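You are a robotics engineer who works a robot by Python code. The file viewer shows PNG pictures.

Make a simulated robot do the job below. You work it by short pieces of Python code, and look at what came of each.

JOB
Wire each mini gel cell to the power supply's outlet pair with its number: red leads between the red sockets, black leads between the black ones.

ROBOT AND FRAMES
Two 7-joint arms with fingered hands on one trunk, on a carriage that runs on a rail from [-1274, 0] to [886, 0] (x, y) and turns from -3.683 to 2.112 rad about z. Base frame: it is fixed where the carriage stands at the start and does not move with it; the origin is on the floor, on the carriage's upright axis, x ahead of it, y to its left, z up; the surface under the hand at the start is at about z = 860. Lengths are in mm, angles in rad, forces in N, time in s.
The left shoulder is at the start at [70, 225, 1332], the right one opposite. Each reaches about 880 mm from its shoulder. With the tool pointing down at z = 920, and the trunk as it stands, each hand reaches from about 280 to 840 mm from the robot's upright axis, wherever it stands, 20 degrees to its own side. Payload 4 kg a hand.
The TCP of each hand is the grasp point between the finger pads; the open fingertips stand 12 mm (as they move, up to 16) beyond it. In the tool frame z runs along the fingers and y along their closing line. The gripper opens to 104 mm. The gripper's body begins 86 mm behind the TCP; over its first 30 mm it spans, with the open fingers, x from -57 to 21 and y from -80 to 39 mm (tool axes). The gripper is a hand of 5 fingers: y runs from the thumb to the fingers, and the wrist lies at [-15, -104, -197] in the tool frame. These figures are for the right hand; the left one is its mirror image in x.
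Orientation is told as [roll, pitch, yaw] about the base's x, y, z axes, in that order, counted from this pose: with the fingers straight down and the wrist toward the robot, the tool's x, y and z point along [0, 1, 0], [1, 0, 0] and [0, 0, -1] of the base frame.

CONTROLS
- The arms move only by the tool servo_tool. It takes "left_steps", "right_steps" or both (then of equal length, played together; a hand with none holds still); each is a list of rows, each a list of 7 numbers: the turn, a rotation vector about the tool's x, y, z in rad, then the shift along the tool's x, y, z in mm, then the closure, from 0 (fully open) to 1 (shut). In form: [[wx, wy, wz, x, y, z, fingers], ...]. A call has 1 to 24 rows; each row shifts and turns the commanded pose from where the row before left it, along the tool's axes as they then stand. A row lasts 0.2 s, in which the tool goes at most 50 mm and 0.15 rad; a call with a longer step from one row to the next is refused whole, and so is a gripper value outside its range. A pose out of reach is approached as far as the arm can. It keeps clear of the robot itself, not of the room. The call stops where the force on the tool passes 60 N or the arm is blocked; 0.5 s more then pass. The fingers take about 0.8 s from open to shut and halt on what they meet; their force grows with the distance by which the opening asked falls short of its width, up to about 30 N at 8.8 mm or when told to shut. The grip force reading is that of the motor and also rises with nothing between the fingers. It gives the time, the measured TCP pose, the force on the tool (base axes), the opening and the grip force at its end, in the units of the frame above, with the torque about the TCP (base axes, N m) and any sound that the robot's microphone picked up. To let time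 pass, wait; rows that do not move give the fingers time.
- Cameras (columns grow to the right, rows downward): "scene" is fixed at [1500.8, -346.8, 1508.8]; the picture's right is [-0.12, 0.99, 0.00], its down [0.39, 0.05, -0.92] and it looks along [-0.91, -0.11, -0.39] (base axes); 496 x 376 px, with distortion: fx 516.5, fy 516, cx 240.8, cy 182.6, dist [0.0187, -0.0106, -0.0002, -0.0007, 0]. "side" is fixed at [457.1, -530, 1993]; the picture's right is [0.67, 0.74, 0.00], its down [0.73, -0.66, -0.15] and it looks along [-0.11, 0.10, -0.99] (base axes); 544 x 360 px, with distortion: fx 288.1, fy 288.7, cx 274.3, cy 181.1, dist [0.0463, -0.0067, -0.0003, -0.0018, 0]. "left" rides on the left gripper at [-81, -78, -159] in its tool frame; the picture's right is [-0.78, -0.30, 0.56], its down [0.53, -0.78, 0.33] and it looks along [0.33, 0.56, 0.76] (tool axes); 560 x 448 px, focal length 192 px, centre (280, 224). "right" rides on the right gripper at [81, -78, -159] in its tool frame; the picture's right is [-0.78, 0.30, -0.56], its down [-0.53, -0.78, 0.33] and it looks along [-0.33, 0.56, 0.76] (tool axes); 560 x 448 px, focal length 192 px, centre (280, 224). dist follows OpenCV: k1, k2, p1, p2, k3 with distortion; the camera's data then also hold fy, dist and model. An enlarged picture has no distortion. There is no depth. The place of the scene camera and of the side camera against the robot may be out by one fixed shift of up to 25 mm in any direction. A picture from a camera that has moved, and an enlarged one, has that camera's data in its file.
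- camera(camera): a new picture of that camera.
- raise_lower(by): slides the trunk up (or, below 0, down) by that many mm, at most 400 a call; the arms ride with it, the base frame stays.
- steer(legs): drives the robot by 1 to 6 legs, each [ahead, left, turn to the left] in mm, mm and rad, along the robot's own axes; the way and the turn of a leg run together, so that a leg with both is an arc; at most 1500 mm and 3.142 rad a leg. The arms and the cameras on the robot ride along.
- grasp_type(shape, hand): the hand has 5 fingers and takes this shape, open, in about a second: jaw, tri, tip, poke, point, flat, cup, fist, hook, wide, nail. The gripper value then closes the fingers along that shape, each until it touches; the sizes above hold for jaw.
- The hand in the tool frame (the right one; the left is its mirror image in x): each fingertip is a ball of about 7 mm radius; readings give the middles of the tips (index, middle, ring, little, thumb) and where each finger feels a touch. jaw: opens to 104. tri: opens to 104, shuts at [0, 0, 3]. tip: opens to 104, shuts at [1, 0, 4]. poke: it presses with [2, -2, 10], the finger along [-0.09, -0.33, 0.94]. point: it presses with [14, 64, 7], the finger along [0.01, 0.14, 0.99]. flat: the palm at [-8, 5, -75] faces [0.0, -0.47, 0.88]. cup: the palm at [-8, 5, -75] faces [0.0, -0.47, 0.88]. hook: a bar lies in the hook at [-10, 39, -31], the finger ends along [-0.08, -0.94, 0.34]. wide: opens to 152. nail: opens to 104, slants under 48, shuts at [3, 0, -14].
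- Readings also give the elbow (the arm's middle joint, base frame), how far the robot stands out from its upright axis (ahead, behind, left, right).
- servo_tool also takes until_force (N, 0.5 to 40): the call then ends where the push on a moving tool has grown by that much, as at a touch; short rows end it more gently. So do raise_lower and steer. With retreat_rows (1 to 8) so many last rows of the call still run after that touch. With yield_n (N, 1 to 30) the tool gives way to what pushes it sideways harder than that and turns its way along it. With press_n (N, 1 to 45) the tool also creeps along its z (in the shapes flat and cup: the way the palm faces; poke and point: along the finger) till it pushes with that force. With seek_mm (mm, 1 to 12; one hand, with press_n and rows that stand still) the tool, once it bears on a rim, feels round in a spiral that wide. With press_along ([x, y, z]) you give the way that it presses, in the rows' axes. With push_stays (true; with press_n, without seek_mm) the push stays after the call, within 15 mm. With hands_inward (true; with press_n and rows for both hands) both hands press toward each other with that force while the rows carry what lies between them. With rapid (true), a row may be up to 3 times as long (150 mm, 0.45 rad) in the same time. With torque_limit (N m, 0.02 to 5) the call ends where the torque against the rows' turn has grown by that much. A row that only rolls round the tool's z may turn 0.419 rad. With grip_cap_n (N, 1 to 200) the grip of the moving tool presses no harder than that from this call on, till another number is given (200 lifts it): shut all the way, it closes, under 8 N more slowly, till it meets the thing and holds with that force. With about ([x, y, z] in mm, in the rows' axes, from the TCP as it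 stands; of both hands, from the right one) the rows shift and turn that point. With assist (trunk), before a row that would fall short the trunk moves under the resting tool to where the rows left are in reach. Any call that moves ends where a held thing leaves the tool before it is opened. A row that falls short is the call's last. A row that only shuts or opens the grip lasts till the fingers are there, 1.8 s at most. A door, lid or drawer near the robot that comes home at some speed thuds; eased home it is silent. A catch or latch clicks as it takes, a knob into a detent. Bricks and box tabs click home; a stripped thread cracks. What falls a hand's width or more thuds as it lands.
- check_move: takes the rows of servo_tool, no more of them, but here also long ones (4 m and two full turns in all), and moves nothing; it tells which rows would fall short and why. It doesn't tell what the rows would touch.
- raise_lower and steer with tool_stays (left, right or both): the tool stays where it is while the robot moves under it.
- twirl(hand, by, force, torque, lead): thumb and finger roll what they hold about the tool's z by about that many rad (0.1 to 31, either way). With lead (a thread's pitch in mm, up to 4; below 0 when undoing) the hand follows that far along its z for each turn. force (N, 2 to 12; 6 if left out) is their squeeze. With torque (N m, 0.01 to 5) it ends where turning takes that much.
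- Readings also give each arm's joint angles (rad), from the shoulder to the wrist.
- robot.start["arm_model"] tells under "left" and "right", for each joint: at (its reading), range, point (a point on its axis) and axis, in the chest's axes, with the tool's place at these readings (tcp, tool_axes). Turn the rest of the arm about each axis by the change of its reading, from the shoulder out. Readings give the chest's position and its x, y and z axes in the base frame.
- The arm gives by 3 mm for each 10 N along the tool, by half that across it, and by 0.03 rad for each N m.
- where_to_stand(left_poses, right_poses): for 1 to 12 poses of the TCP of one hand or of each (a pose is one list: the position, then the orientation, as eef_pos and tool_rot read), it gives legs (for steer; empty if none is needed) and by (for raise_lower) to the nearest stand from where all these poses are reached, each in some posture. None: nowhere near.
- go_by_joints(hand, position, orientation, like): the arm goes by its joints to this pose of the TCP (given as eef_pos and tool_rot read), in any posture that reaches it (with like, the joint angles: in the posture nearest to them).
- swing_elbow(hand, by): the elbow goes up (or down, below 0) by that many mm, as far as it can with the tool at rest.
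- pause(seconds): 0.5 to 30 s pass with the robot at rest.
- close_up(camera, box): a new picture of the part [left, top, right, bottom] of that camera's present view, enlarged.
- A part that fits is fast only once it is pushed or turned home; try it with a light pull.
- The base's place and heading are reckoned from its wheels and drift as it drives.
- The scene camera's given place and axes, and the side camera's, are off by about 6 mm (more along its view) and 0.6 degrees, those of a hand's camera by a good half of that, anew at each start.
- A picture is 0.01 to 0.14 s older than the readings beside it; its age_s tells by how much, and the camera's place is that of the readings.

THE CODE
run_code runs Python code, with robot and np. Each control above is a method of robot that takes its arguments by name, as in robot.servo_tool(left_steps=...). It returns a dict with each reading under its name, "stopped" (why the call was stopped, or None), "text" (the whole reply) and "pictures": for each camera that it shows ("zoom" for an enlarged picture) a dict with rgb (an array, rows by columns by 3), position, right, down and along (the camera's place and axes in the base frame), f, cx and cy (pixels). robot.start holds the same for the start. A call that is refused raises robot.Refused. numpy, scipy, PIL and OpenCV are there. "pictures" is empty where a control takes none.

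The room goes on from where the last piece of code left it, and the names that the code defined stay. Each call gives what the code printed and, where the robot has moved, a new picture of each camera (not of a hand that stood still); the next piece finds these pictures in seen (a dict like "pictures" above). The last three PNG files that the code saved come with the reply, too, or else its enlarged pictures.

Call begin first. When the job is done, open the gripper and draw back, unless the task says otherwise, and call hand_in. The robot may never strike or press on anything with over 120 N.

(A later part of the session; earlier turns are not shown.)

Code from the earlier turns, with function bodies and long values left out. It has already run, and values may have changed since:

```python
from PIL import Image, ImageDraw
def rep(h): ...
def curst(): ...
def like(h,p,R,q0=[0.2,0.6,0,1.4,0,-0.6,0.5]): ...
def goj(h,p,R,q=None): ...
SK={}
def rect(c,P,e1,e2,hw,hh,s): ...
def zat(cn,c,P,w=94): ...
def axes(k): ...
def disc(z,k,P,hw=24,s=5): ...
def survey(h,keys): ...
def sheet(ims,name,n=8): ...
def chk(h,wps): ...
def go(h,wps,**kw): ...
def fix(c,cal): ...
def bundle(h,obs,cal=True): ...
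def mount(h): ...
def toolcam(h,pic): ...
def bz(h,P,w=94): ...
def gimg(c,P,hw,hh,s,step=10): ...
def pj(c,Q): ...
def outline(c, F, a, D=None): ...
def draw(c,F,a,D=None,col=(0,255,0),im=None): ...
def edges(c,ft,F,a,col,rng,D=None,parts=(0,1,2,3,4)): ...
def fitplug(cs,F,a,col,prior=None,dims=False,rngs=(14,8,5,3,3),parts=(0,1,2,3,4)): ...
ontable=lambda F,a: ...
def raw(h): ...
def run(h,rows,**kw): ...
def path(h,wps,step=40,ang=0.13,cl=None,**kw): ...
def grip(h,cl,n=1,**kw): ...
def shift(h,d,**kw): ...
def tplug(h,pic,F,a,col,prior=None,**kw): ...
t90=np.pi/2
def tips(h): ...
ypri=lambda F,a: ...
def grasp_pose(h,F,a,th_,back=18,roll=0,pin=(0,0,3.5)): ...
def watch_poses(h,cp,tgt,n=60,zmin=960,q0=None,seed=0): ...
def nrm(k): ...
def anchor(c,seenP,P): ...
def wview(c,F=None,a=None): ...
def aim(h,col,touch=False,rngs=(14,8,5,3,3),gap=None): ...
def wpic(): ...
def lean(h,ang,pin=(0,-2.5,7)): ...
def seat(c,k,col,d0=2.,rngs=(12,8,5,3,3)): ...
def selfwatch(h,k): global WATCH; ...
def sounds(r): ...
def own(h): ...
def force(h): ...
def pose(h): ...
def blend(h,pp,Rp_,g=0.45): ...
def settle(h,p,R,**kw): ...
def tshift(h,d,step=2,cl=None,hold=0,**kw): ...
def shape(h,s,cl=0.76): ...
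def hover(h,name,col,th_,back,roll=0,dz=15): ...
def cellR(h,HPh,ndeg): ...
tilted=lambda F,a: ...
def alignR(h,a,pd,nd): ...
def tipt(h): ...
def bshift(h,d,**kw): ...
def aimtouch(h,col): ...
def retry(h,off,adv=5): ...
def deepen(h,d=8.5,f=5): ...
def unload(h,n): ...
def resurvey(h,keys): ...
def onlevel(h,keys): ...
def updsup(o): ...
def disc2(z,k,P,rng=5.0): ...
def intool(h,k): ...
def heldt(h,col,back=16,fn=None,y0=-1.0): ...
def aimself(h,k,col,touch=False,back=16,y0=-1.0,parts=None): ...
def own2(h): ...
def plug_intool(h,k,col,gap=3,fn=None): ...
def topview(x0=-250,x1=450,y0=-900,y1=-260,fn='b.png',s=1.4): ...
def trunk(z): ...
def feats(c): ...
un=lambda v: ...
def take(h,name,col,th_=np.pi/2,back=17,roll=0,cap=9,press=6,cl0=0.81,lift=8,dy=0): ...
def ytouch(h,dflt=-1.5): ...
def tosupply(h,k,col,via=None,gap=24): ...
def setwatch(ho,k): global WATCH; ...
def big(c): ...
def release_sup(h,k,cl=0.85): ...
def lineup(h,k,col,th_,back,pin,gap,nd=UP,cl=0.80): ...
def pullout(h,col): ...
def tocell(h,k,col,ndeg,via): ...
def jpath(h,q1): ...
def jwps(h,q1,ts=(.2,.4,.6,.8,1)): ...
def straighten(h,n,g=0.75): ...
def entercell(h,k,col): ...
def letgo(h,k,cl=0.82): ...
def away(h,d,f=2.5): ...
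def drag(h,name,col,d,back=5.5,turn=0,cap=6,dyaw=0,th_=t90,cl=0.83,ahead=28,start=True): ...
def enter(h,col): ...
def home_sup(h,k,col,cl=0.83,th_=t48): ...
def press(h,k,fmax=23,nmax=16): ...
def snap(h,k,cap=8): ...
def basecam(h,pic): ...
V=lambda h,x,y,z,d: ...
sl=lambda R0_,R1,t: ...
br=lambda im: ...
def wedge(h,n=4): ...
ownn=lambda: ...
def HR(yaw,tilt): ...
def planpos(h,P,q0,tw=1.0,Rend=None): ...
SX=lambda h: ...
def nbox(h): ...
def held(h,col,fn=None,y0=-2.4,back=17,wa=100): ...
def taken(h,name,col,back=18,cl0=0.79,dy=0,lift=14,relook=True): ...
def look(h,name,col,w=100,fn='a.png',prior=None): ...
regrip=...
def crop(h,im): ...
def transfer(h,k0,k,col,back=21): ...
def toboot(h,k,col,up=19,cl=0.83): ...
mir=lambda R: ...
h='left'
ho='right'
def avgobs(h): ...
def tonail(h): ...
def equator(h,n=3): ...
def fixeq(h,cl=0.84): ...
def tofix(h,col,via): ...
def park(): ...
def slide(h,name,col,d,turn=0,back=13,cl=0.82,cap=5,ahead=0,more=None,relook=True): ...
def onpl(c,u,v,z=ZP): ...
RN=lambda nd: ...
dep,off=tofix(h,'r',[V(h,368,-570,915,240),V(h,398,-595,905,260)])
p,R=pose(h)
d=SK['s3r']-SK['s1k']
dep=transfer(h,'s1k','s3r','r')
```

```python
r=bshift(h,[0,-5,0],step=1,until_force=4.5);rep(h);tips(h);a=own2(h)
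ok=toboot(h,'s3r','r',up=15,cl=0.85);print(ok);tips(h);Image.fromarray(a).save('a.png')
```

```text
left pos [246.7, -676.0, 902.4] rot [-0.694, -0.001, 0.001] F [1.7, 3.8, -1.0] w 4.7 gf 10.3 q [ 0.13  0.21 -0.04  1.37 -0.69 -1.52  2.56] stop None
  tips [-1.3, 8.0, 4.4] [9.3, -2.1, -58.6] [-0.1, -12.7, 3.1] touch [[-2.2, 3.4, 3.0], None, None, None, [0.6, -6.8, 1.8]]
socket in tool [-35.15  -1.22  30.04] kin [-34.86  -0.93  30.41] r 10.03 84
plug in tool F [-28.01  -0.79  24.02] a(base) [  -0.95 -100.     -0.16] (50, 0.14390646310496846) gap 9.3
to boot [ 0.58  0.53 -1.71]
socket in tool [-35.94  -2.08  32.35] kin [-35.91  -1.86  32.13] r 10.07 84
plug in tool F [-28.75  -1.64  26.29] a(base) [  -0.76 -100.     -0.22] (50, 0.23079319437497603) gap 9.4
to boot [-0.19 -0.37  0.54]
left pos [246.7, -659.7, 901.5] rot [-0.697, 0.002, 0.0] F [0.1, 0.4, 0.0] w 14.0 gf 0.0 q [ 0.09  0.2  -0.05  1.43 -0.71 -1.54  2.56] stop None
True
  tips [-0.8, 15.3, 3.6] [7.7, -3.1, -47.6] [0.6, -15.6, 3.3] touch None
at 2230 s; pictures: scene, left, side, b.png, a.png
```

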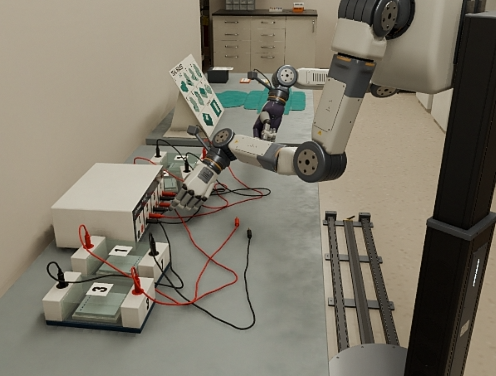

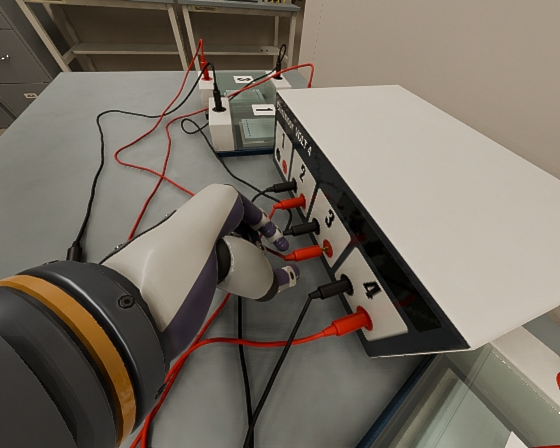

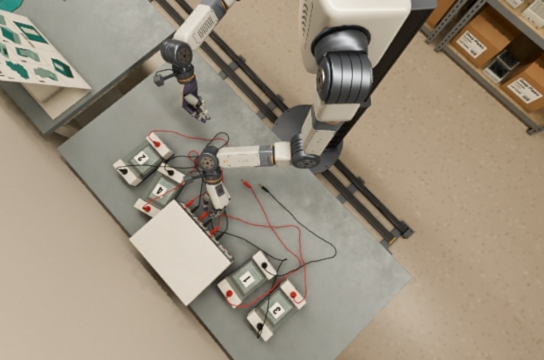

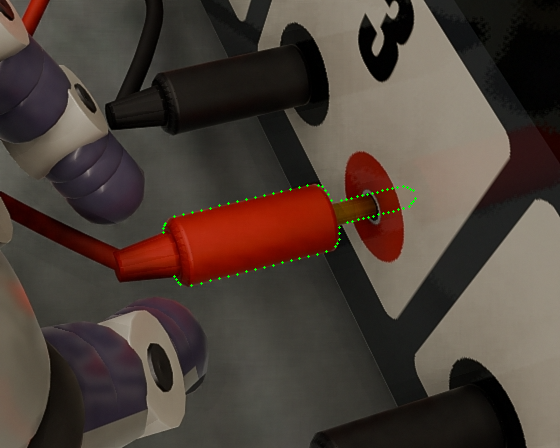

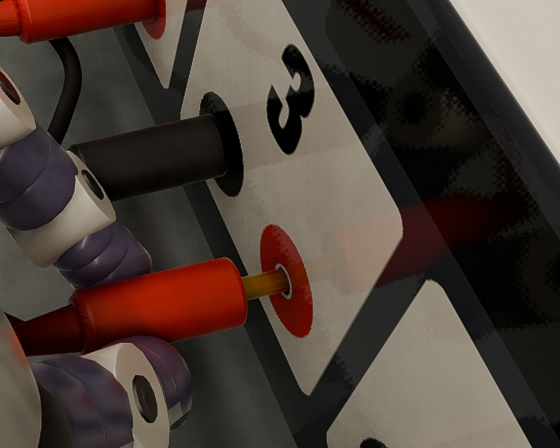

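```python
ok=snap(h,'s3r')
```

```text
left pos [246.3, -659.7, 901.5] rot [-0.697, 0.002, 0.0] F [-0.22, 0.43, 0.02] w 0.1 gf 3.7 q [ 0.09  0.2  -0.05  1.43 -0.71 -1.54  2.56] stop None
  tips [-2.5, 2.7, 3.5] [8.0, -3.0, -54.4] [0.3, -6.3, 3.5] touch None
  F [0.57 3.27 0.02] ht 44.8 ([-8.2, -0.7, 7.3], None) []
  F [0.32 4.46 3.67] ht 41.4 None []
  F [0.35 6.59 1.99] ht 39.6 None []
  F [0.6  8.87 2.24] ht 37.6 ([-2.8, -0.2, 7.0], None) []
  F [0.16 7.6  3.47] ht 37.7 None []
  F [0.98 9.23 2.14] ht 35.4 ([-1.3, -0.5, 5.8], None) []
  F [0.17 8.58 3.55] ht 34.4 None []
  F [0.39 9.21 2.6 ] ht 33.7 ([0.9, -0.3, 6.5], [3.5, -5.0, 6.5]) []
  F [-0.53 11.05  2.03] ht 33.8 ([1.8, 0.1, 6.4], [4.7, -5.6, 9.7]) []
  F [0.51 9.84 1.97] ht 30.2 ([2.2, 0.2, 6.9], [3.5, -6.7, 9.2]) ['heard: snap']
  tips [-3.1, -2.0, 1.6] [8.7, -2.8, -54.9] [7.4, -3.9, 3.0] touch [[2.2, 0.2, 6.9], None, None, None, [3.5, -6.7, 9.2]]
SNAP
at 2244 s; pictures: scene, left, side, a.png
```

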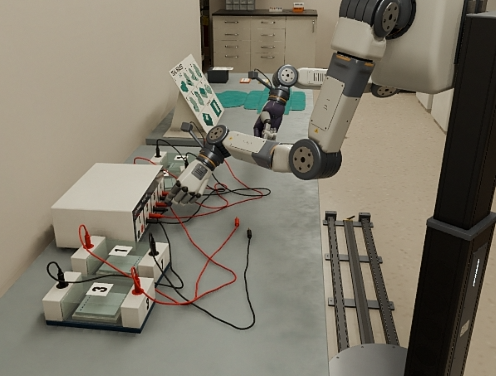

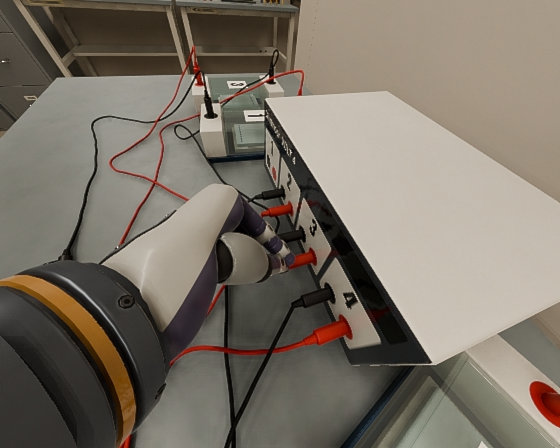

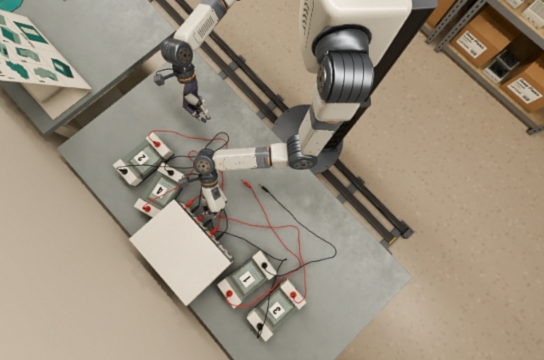

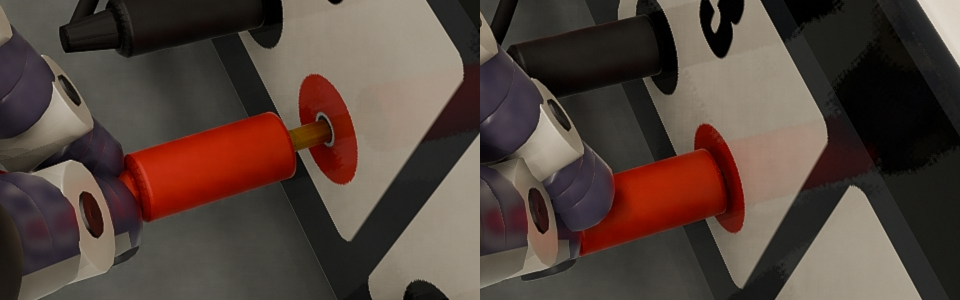

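```python
letgo(h,'s3r',cl=0.85);a=own2(h);away(h,[0,8,22]);away(h,[0,15,25]);rep(h)
Image.fromarray(a).save('c.png')
p,R=pose(h);go(h,[(np.array([385,-610,965.]),R)],step=15)
res=onlevel(h,['s1k','s1r']);print(res)
topview(100,850,-900,-200,'b.png',1.3);
```

```text
left pos [244.6, -676.6, 911.5] rot [-0.696, 0.003, 0.0] F [-0.15, 0.05, 0.04] w 17.0 gf 0.0 q [ 0.13  0.21 -0.04  1.41 -0.7  -1.54  2.53] stop None
  tips [0.3, 15.1, 4.2] [8.8, -3.3, -46.6] [-0.1, -16.1, 2.5] touch None
left pos [248.8, -655.4, 956.6] rot [-0.696, 0.003, 0.0] F [0.2, 0.5, -0.3] w 17.0 gf 0.1 q [ 0.07  0.2  -0.02  1.62 -0.71 -1.65  2.44] stop None
['s1k:9.9', 's1r:9.9']
s1k [-0.96  0.22  0.  ]
s1r [-0.88  0.15  0.  ]
{'s1k': array([-0.96,  0.22,  0.  ]), 's1r': array([-0.88,  0.15,  0.  ])}
at 2254 s; pictures: scene, left, side, c.png, b.png
```

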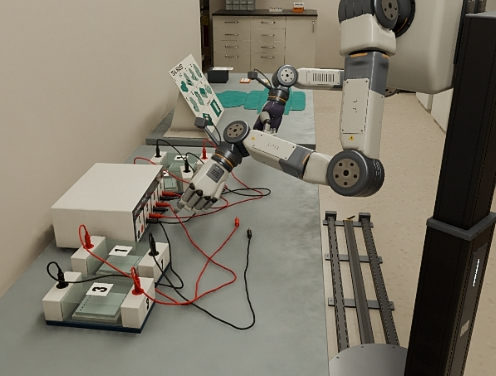

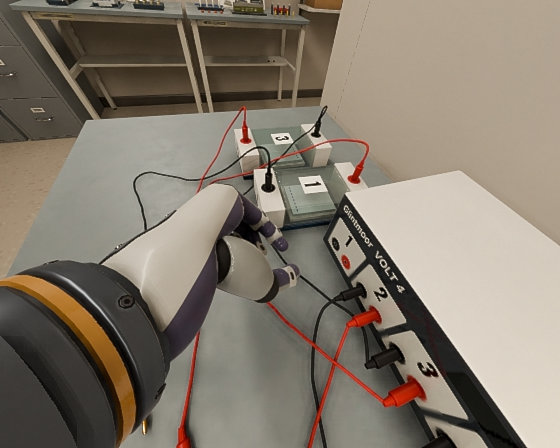

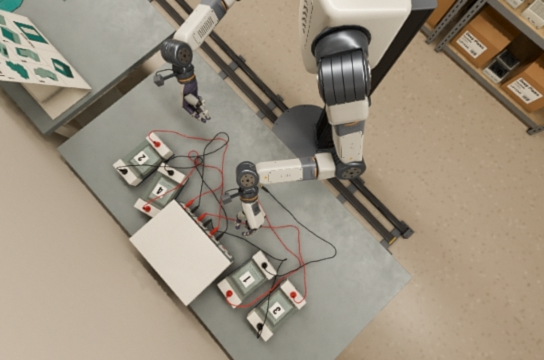

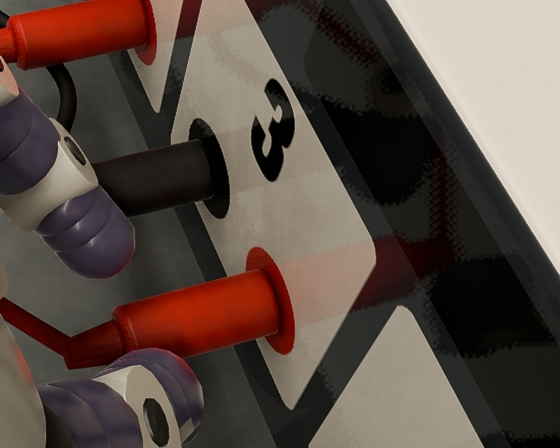

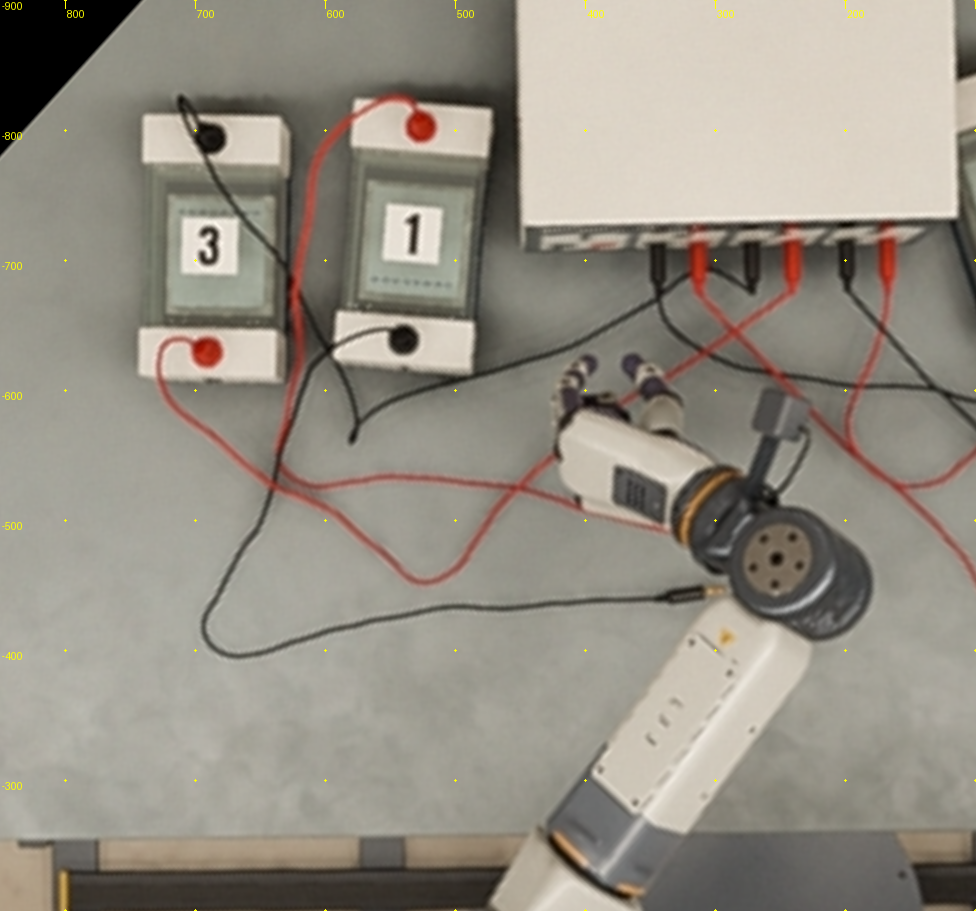

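```python
go(h,[V(h,330,-540,975,225),V(h,272,-490,945,192)],step=18,ang=0.09);rep(h)
look(h,'B2','r');tonail(h);taken(h,'B2','r')
```

```text
left pos [271.1, -490.2, 943.2] rot [0.005, -0.008, -1.358] F [0.4, 0.2, -0.2] w 17.0 gf 0.0 q [-0.46  0.7  -0.18  2.2  -0.13 -1.46  1.46] stop None
B2 [ 247.09 -486.25  865.5 ] [-99.09 -13.44   0.05] (82, 0.23862970304673098)
B2 [ 246.21 -486.01  865.5 ] [-99.08 -13.54   0.01] (75, 0.2768025210422854)
STOPPED stopped in row 13 (left hand): the force on the tool changed by as much as was asked; the commanded pose now lies on the row's line, as far along as the tool got
left pos [267.4, -484.3, 854.3] rot [-0.001, -0.005, -1.429] F [-0.4, 0.0, 1.4] w 21.3 gf 0.0 q [-0.43  0.63 -0.29  1.93 -0.26 -1.19  1.51] stop stopped in row 13 (left hand): the force on the tool changed by as much as was asked; the commanded pose now lies on the row's line, as far along as the tool got
  tips [-2.0, 17.8, -13.7] [9.0, -3.9, -46.8] [-1.4, -19.1, -15.3] touch [[-6.2, 14.2, -6.1], None, None, None, None]
left pos [265.2, -483.4, 852.1] rot [-0.006, 0.001, -1.43] F [0.32, -0.58, 2.81] w 7.7 gf 4.8 q [-0.43  0.63 -0.29  1.93 -0.25 -1.19  1.51] stop None
  tips [-4.2, 9.3, -14.6] [8.3, -4.4, -54.2] [-2.9, -12.7, -16.9] touch [[-5.4, 8.3, -11.4], None, None, None, [-3.1, -7.6, -13.9]]
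left pos [264.7, -483.2, 864.9] rot [-0.002, 0.004, -1.43] F [-0.1, 0.6, -0.8] w 6.9 gf 5.5 q [-0.44  0.64 -0.28  1.97 -0.24 -1.22  1.49] stop None
  tips [-4.2, 9.3, -14.6] [8.6, -2.7, -56.7] [-2.9, -12.7, -16.9] touch [[-2.7, 5.4, -13.3], None, None, None, [-2.6, -7.5, -14.1]]
held F [-19.39  -1.27 -10.89] a [-99.96  -1.42   2.55] tip [-37.39  -1.52 -10.44] (73, 0.5263158049690356)
at 2272 s; pictures: scene, left, side, a.png, b.png
```

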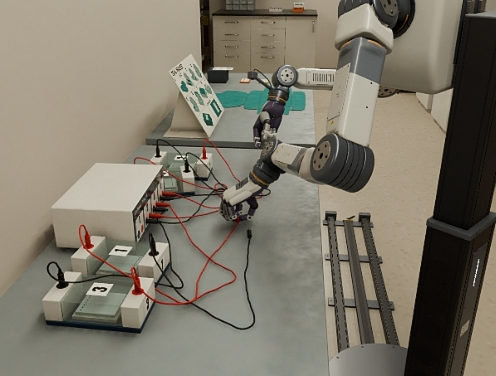

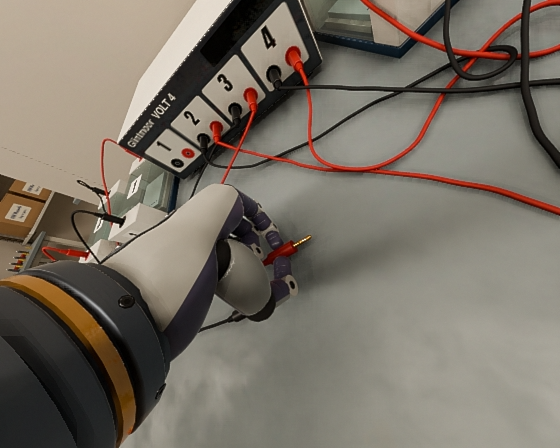

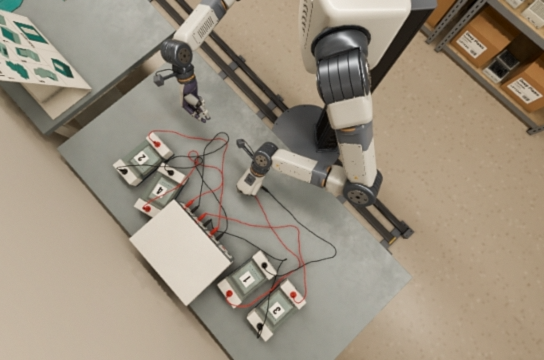

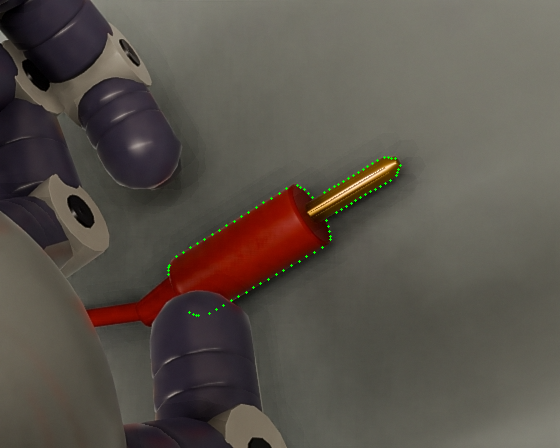

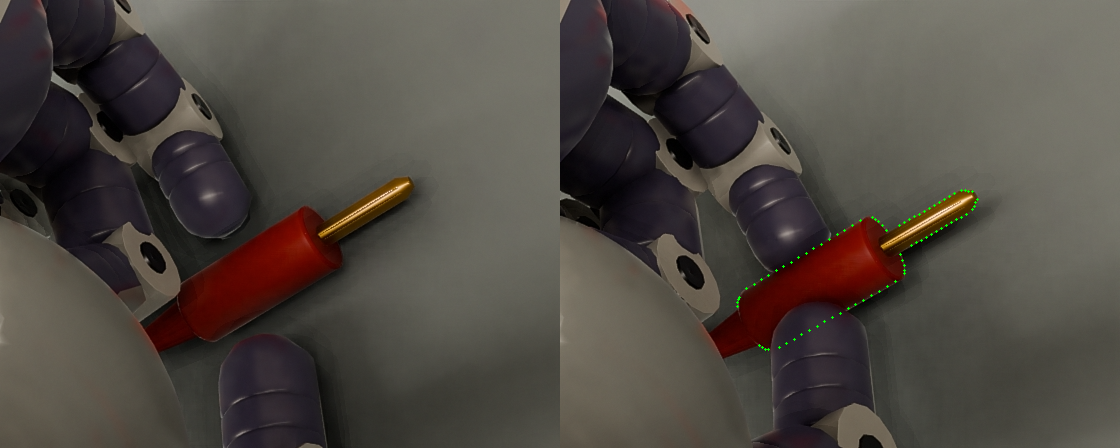

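```python
updsup(res) if False else None
r=go(h,[V(h,272,-490,905,192),V(h,310,-525,920,212),V(h,350,-560,915,232)],step=10,ang=0.06);rep(h);tips(h)
dep,off=tofix(h,'r',[V(h,372,-578,912,244),V(h,398,-598,905,260)]);print(dep,off)
```

```text
left pos [352.1, -558.4, 916.4] rot [0.001, -0.001, -0.662] F [-0.1, 0.1, -0.2] w 6.7 gf 5.1 q [-0.3   0.53  0.05  1.9  -0.12 -1.67  1.68] stop None
  tips [-4.2, 9.3, -14.6] [8.6, -2.7, -56.7] [-3.1, -13.1, -14.3] touch [[-4.4, 4.4, -13.3], None, None, None, [-3.0, -6.5, -12.7]]
left pos [415.5, -645.6, 888.9] rot [-0.017, -0.004, 0.001] F [0.3, -0.3, 0.2] w 6.7 gf 4.4 q [ 0.06  0.49  0.2   1.36 -0.14 -1.77  1.94] stop None
  tips [-4.2, 9.3, -14.6] [8.6, -2.7, -56.7] [-3.1, -13.1, -14.3] touch [[-3.9, 3.2, -13.1], None, None, None, [-3.4, -6.8, -12.5]]
held F [-19.61  -2.12 -10.89] a [-99.89  -4.44   1.44] tip [-37.6   -2.92 -10.63] (74, 0.6443342786548887)
disc off [ 1.17  0.   -0.08] 10.21 90
tip-socket [-3.04 24.45  1.81] kin [-1.74 24.79  0.41] a [ -4.34 -99.9   -0.71] (29, 0.24178979710565865)
tip-socket [0.54 6.28 0.6 ] kin [ 0.75  5.83 -1.24] a [ -4.05 -99.92   0.16] (23, 0.27247179855300074)
tip-socket [-0.35  6.01  0.9 ] kin [ 0.34  6.21 -0.98] a [ -4.08 -99.92   0.43] (23, 0.2296784841791906)
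left pos [417.8, -676.1, 889.1] rot [-0.019, -0.005, 0.0] F [-0.3, -0.9, 0.5] w 6.4 gf 5.0 q [ 0.16  0.51  0.18  1.21 -0.15 -1.71  1.92] stop stopped in row 17 (left hand): the force on the tool changed by as much as was asked; the commanded pose now lies on the row's line, as far along as the tool got
tip depth by reading 6.9
6.909962661488521 [-0.35  6.01  0.9 ]
at 2286 s; pictures: scene, right, left, side, w.png, a.png
```

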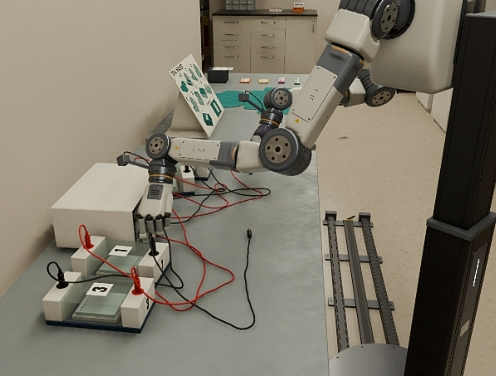

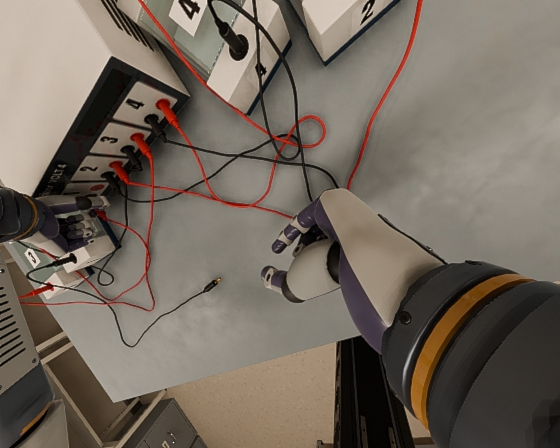

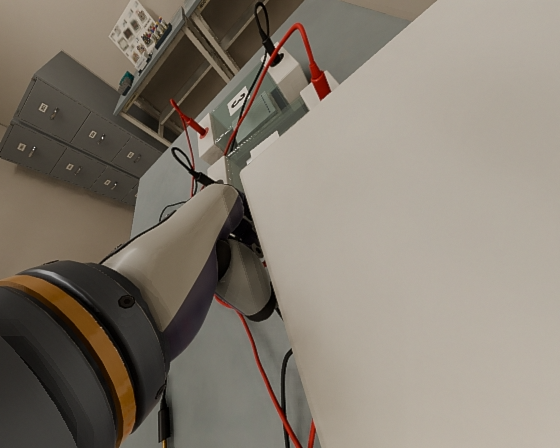

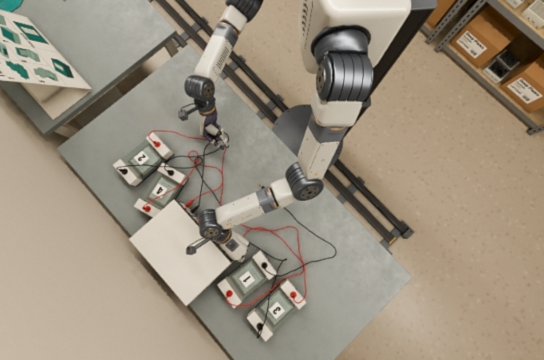

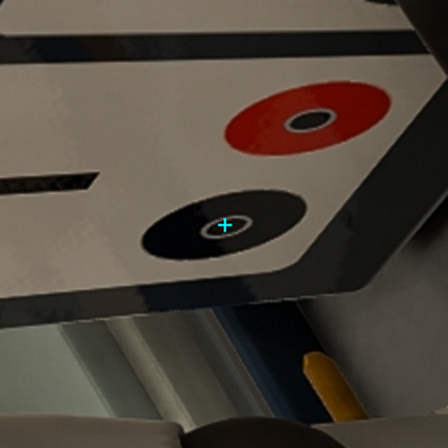

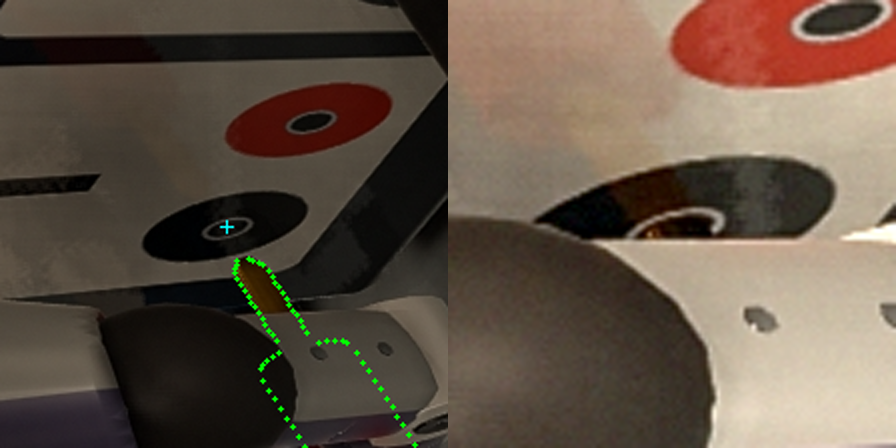

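```python
deepen(h,3,3.5);release_sup(h,'s1k',cl=0.83);park()
regrip(h,'s1k','r',cl=0.82,back=21);print(fixeq(h))
```

```text
left pos [417.7, -678.6, 887.8] rot [-0.018, -0.003, 0.001] F [-0.55, 3.16, 0.33] w 6.7 gf 4.7 q [ 0.17  0.52  0.18  1.2  -0.15 -1.71  1.91] stop None
  tips [-4.2, 9.3, -14.6] [8.6, -2.7, -56.7] [-3.1, -13.4, -15.1] touch [[-2.1, 4.4, -10.9], None, None, None, [-2.5, -7.6, -13.3]]
left pos [417.0, -677.3, 889.7] rot [-0.018, -0.004, 0.0] F [-0.16, 0.39, 0.18] w 17.5 gf 0.0 q [ 0.17  0.51  0.18  1.21 -0.15 -1.71  1.91] stop None
socket in tool [-17.29  -1.35  36.5 ] kin [-16.61  -1.31  35.97] r 10.1 83
plug in tool F [-7.67 -1.44 28.48] a(base) [  1.04 -99.99   0.31] (36, 0.2749618996138463) gap 12.5
socket in tool [-24.73  -1.15  24.63] kin [-24.91  -1.57  24.88] r 10.13 84
plug in tool F [-15.27  -1.19  16.95] a(base) [   0.07 -100.      0.55] (50, 0.7643338657217065) gap 12.2
rest [ 1.48 -0.18  0.23]
socket in tool [-26.01  -1.09  24.9 ] kin [-25.67  -1.26  24.6 ] r 10.06 84
plug in tool F [-16.57  -1.14  17.18] a(base) [   0.05 -100.      0.48] (50, 0.6819034410072164) gap 12.2
rest [ 0.17 -0.13  0.45]
left pos [415.8, -671.8, 902.3] rot [-0.699, -0.002, 0.001] F [0.2, -0.9, -0.3] w 17.8 gf 0.0 q [-0.18  0.37  0.22  1.55 -0.53 -1.32  2.48] stop None
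left pos [415.8, -671.8, 902.3] rot [-0.699, -0.001, 0.001] F [0.01, 0.1, -0.11] w 9.5 gf 7.0 q [-0.18  0.37  0.22  1.55 -0.53 -1.32  2.48] stop None
  tips [-0.7, 10.2, 4.4] [8.0, -2.5, -56.8] [-0.2, -11.1, 2.1] touch [[-0.1, 5.8, 3.7], None, None, None, [-0.2, -6.5, 3.6]]
plug above tips by -0.5 touch level -2.7
  tips [-0.7, 10.2, 4.4] [7.8, -1.3, -59.2] [-0.2, -11.1, 2.1] touch [[0.2, 5.7, 4.4], None, None, None, [0.0, -6.8, 3.6]]
-0.5380666666666665
at 2306 s; pictures: scene, right, left, side, b.png, c.png
```

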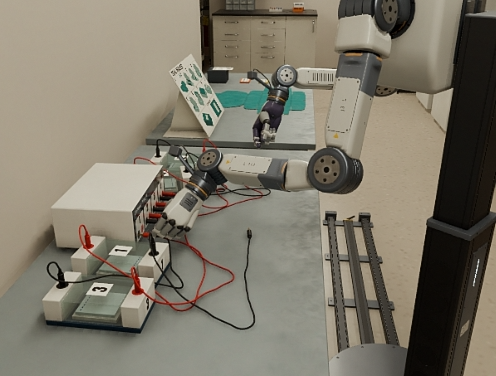

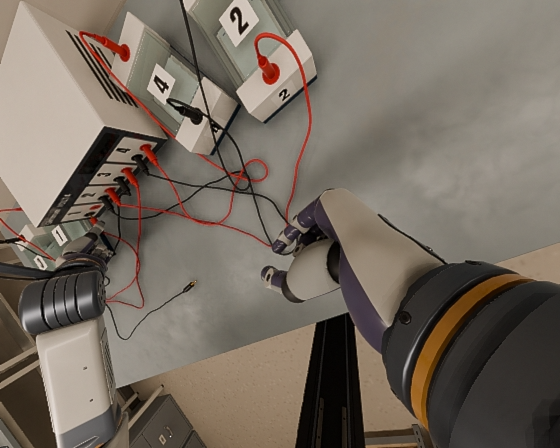

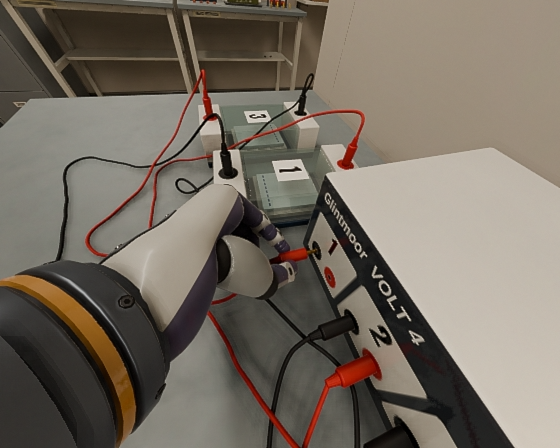

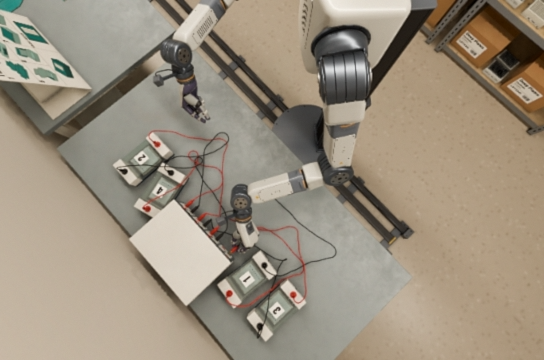

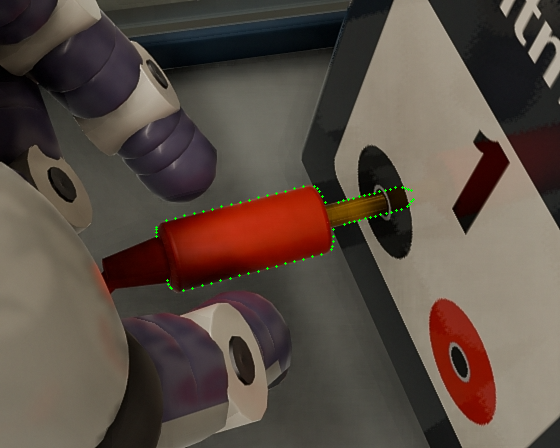

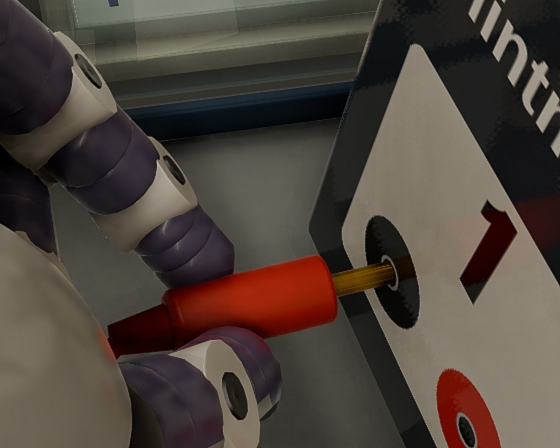

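```python
dep=transfer(h,'s1k','s1r','r')
```

```text
left pos [384.7, -649.8, 902.4] rot [-0.699, -0.002, 0.003] F [-0.1, 0.6, -0.8] w 8.6 gf 10.3 q [-0.18  0.32  0.17  1.6  -0.58 -1.38  2.5 ] stop None
  tips [-1.2, 11.1, 4.5] [7.8, -1.3, -59.2] [-0.8, -11.8, 3.2] touch [[0.3, 6.3, 4.5], None, None, None, [0.6, -6.4, 4.1]]
tip-socket [-0.91 15.21 -0.62] kin [-0.44 14.95 -0.35] a [ -2.29 -99.95   2.29] (69, 0.26991823340094256) disc 10.1 90
tip-socket [-0.08  5.79  0.23] kin [0.27 5.02 0.13] a [ -2.64 -99.92   2.86] (69, 0.2679421584901131) disc 10.03 90
left pos [386.0, -671.6, 902.3] rot [-0.699, -0.002, 0.001] F [0.2, 0.8, 0.7] w 9.2 gf 9.4 q [-0.13  0.35  0.16  1.54 -0.56 -1.37  2.49] stop stopped in row 15 (left hand): the force on the tool changed by as much as was asked; the commanded pose now lies on the row's line, as far along as the tool got
tip depth by reading 6.6
  tips [-1.2, 11.1, 4.5] [7.8, -1.3, -59.2] [-0.6, -11.7, 2.9] touch [[0.2, 6.2, 3.0], None, None, None, [0.5, -4.5, 2.6]]
at 2317 s; pictures: scene, left, side, a.png
```

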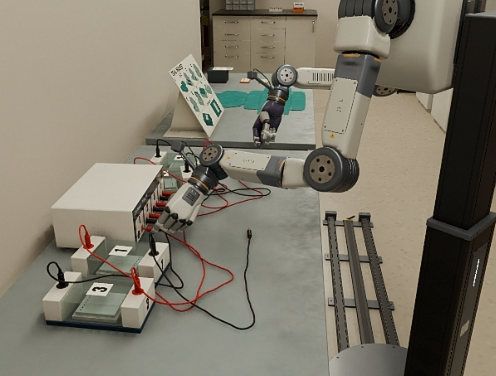

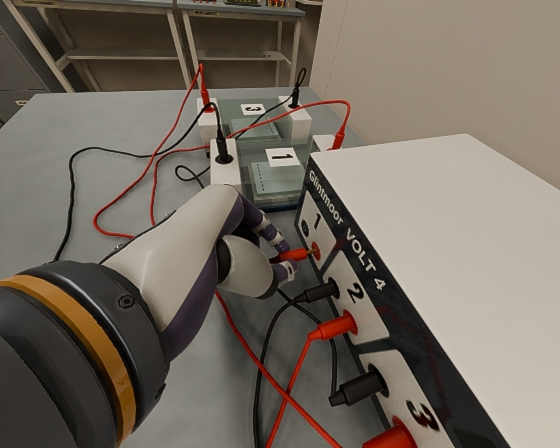

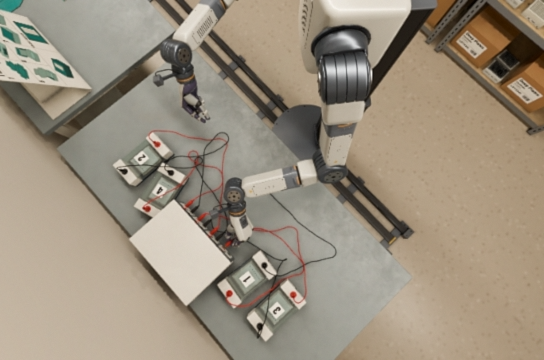

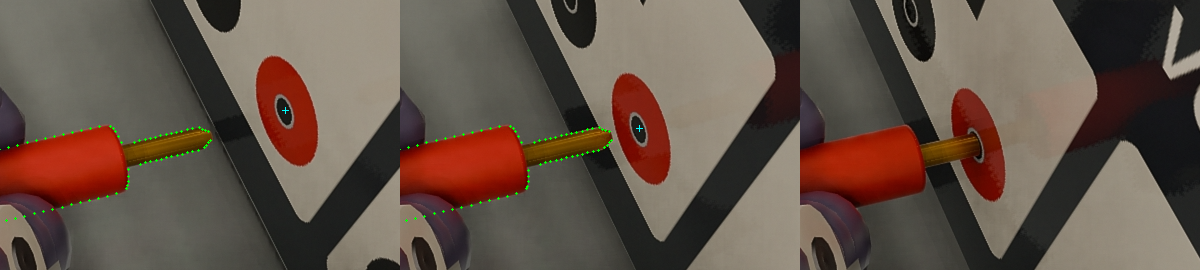

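```python
r=bshift(h,[0,-6,0],step=1,until_force=4.5);rep(h);tips(h);a=own2(h)
ok=toboot(h,'s1r','r',up=15,cl=0.85);print(ok);tips(h);Image.fromarray(a).save('a.png')
```

```text
left pos [385.4, -675.7, 903.1] rot [-0.699, -0.001, 0.003] F [0.3, 2.0, 0.6] w 9.3 gf 9.7 q [-0.12  0.35  0.17  1.53 -0.56 -1.36  2.48] stop None
  tips [-1.2, 11.1, 4.5] [7.8, -1.3, -59.2] [-0.6, -11.7, 2.9] touch [[-0.4, 6.3, 4.4], None, None, None, [1.1, -4.4, 2.5]]
socket in tool [-32.42  -1.56  31.82] kin [-32.16  -0.82  31.06] r 9.99 84
plug in tool F [-26.65  -1.53  27.01] a(base) [   0.2  -100.      0.14] (50, 0.40001324647272574) gap 7.5
to boot [ 1.94 -0.53  1.28]
socket in tool [-34.25  -0.09  31.05] kin [-34.23  -0.15  30.51] r 10.16 84
plug in tool F [-28.53  -0.07  26.29] a(base) [   0.24 -100.      0.15] (50, 0.3636673523075541) gap 7.4
to boot [0.06 0.9  0.57]
socket in tool [-34.91  -0.63  30.46] kin [-34.46  -0.89  30.3 ] r 10.13 84
plug in tool F [-29.18  -0.62  25.69] a(base) [   0.26 -100.      0.13] (50, 0.33548394790305514) gap 7.4
to boot [-0.6   0.34 -0.04]
left pos [385.3, -660.6, 900.8] rot [-0.699, -0.001, 0.001] F [0.2, -0.1, -0.5] w 16.1 gf 0.0 q [-0.15  0.33  0.17  1.57 -0.57 -1.37  2.49] stop None
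True
  tips [-1.2, 14.3, 3.9] [8.2, -3.7, -47.8] [-0.2, -14.9, 2.5] touch None
at 2323 s; pictures: scene, left, side, b.png, a.png
```

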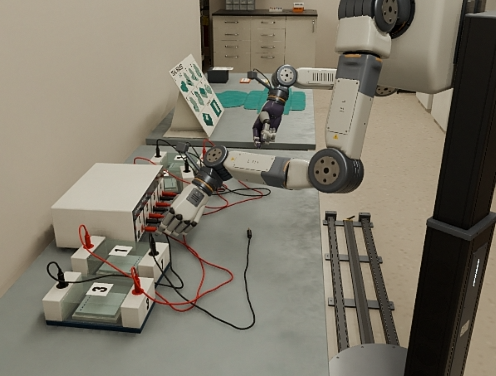

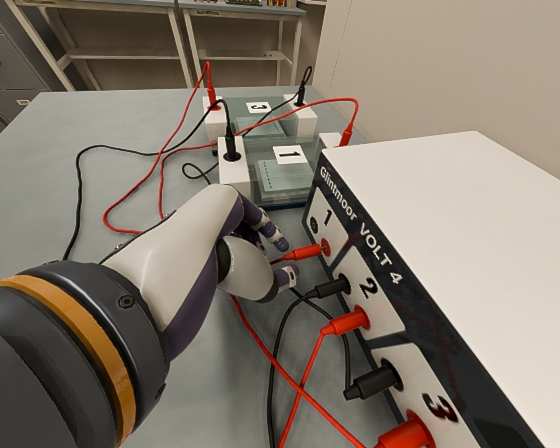

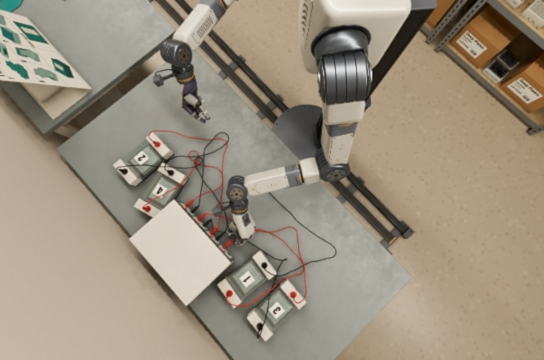

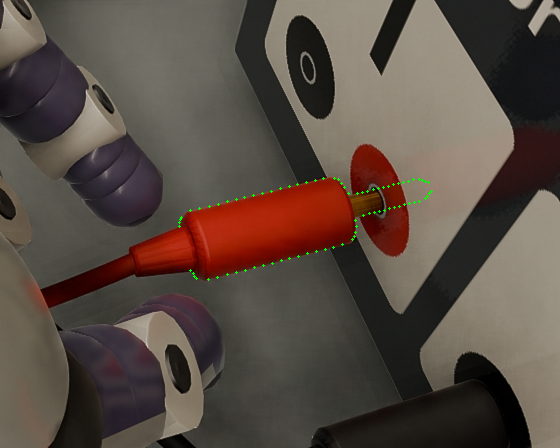

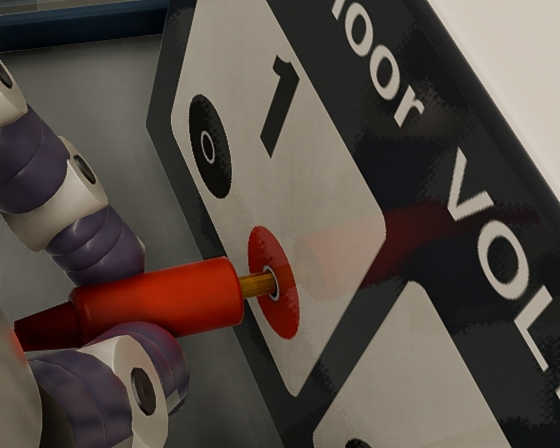

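```python
ok=snap(h,'s1r')
if ok:
    letgo(h,'s1r',cl=0.85);Image.fromarray(own2(h)).save('c.png');away(h,[0,8,22]);away(h,[0,15,25]);rep(h)
```

```text
left pos [385.4, -660.4, 900.9] rot [-0.699, -0.001, 0.001] F [0.19, 0.27, 0.07] w 0.0 gf 3.7 q [-0.15  0.33  0.17  1.57 -0.57 -1.37  2.49] stop None
  tips [-2.6, 4.4, 4.7] [8.4, -3.8, -52.8] [-0.9, -5.3, 2.5] touch [[-3.9, 0.5, 5.4], None, None, None, None]
  F [-0.44  3.76 -0.15] ht 41.3 None []
  F [0.14 6.78 0.52] ht 41.4 ([-2.8, 0.7, 4.9], None) []
  F [-0.07  8.23  0.84] ht 40.4 ([-3.2, 1.0, 6.0], None) []
  F [-0.17 10.31  0.85] ht 39.9 ([-3.0, 1.1, 5.3], None) []
  F [-0.54 12.49  1.92] ht 39.5 ([-3.1, 0.3, 5.0], None) []
  F [ 0.26 13.56  1.34] ht 38.1 ([-3.3, 1.3, 5.3], None) []
  F [0.38 9.46 0.25] ht 34.0 ([-2.2, 0.7, 5.4], None) ['heard: snap']
  tips [-1.4, 2.6, 3.7] [8.2, -2.0, -58.2] [2.6, -4.2, 4.0] touch [[-2.2, 0.7, 5.4], None, None, None, None]
SNAP
left pos [385.6, -669.2, 903.4] rot [-0.697, -0.004, 0.003] F [-0.26, 0.02, 0.29] w 15.3 gf 0.3 q [-0.13  0.34  0.17  1.54 -0.57 -1.36  2.48] stop None
  tips [-1.3, 15.5, 4.6] [8.5, -2.9, -46.6] [0.3, -15.8, 3.7] touch None
left pos [384.3, -651.2, 947.9] rot [-0.7, 0.002, 0.003] F [0.1, 0.0, 0.4] w 15.3 gf 0.1 q [-0.2   0.33  0.22  1.75 -0.55 -1.48  2.39] stop None
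at 2339 s; pictures: scene, left, side, a.png, c.png
```

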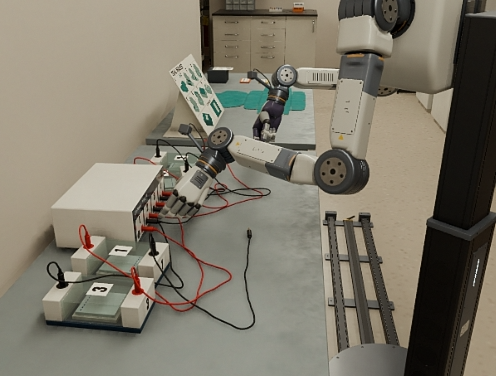

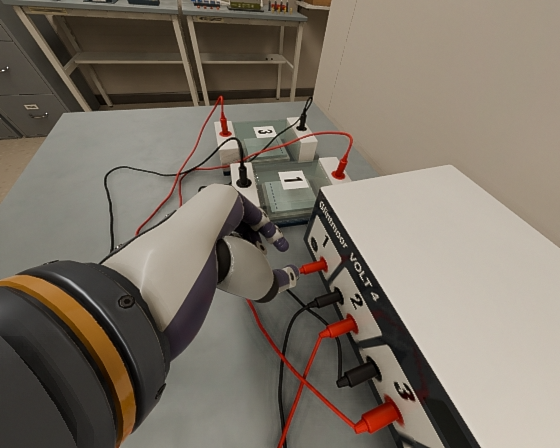

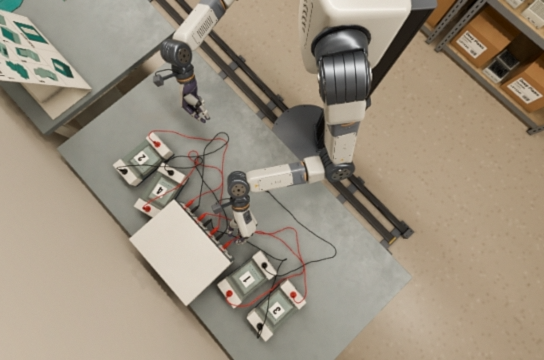

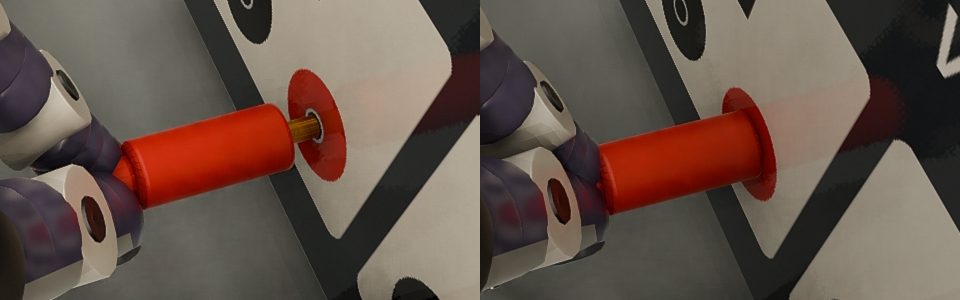

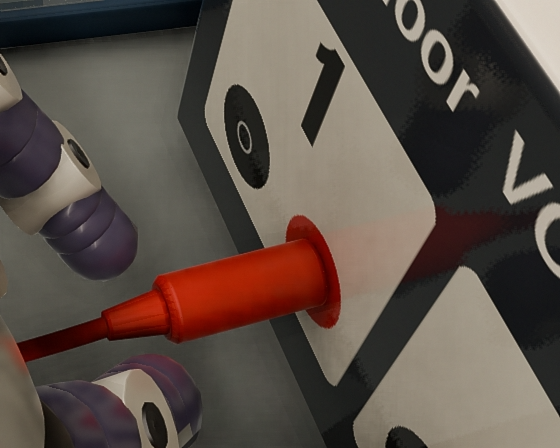

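```python
p,R=pose(h);go(h,[(np.array([385,-610,965.]),R)],step=15)
res=onlevel(h,['s1k'])
```

```text
['s1k:9.9']
s1k [-0.9  -0.05  0.  ]
at 2341 s; pictures: scene, left, side, 3096_zoom.png
```

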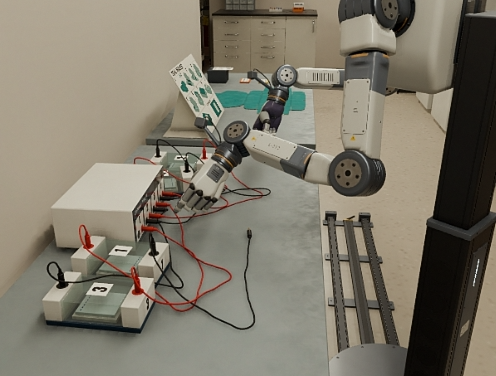

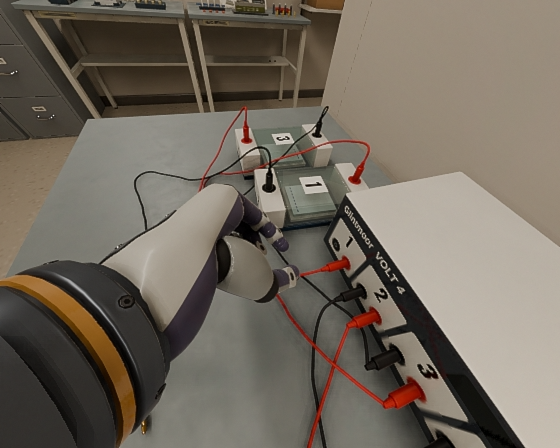

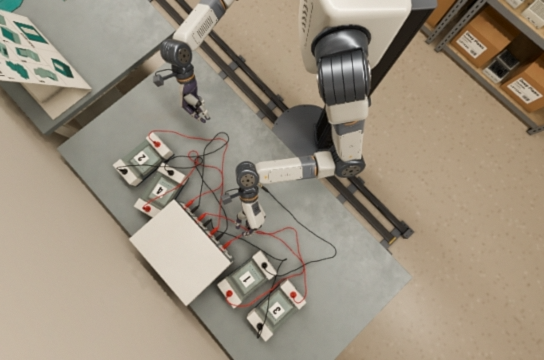

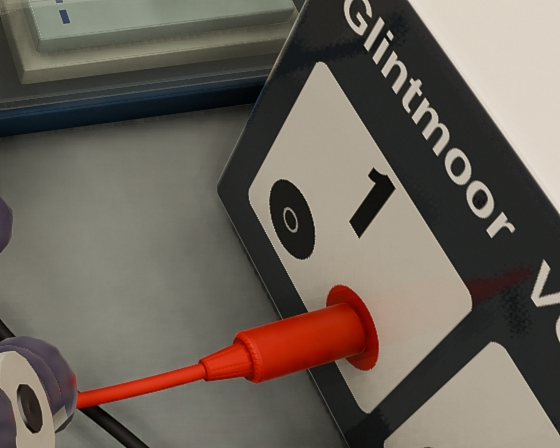

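```python
go(h,[V(h,350,-530,975,225),V(h,325,-450,940,190)],step=18,ang=0.09);rep(h)
shape(h,'tri',0.8);tips(h)
hover(h,'C2','k',t90,17.5,roll=0.7)
take(h,'C2','k',cap=10,press=7,roll=0.7,back=17.5)
```

```text
left pos [325.9, -448.9, 939.5] rot [0.001, -0.002, -1.393] F [-0.3, 0.1, 0.1] w 15.3 gf 0.1 q [-0.77  0.72 -0.04  2.28 -0.19 -1.29  1.5 ] stop None
  tips [-8.3, 16.5, 4.4] [9.3, 17.5, 3.7] [-0.4, -17.8, 3.2] touch None
C2 [ 307.32 -447.45  865.5 ] [-98.95 -14.48   0.03] (80, 0.7026026280482047)
STOPPED stopped in row 11 (left hand): the force on the tool changed by as much as was asked; the commanded pose now lies on the row's line, as far along as the tool got
left pos [325.3, -445.0, 872.1] rot [0.002, 0.006, -1.427] F [0.0, -0.3, 0.8] w 21.3 gf 0.1 q [-0.7   0.65 -0.14  2.07 -0.28 -1.12  1.52] stop stopped in row 11 (left hand): the force on the tool changed by as much as was asked; the commanded pose now lies on the row's line, as far along as the tool got
  tips [-8.3, 16.5, 4.4] [9.3, 16.8, 4.1] [-0.4, -17.8, 3.2] touch None
  tips [-9.5, 15.9, 3.5] [9.3, 16.8, 4.1] [-0.7, -18.2, 4.1] touch [[-7.3, 18.1, 12.2], None, None, None, [-3.8, -21.3, 13.0]]
left pos [324.5, -445.4, 872.7] rot [-0.006, 0.011, -1.428] F [-0.64, 2.22, 7.61] w 1.9 gf 10.2 q [-0.7   0.65 -0.13  2.07 -0.27 -1.11  1.52] stop None
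  tips [-10.5, 7.5, 5.1] [7.9, 9.3, 4.9] [1.5, -11.5, 3.6] touch [[-7.8, 5.1, 6.7], [9.8, 5.8, 5.2], None, None, [-1.3, -8.9, 7.7]]
left pos [324.5, -446.3, 877.2] rot [-0.004, 0.011, -1.426] F [0.4, 0.4, 0.0] w 1.2 gf 9.7 q [-0.71  0.66 -0.12  2.09 -0.26 -1.12  1.52] stop None
  tips [-10.5, 7.5, 5.1] [7.1, 10.5, 3.9] [1.5, -11.5, 3.6] touch [[-8.7, 3.4, 5.5], [8.7, 5.4, 5.0], None, None, [0.4, -7.2, 5.8]]
held F [-16.6   -3.77   6.87] a [-99.35 -10.8    3.71] tip [-34.49  -5.71   7.54] (65, 0.4666469978853556)
at 2357 s; pictures: scene, left, side, a.png, b.png
```

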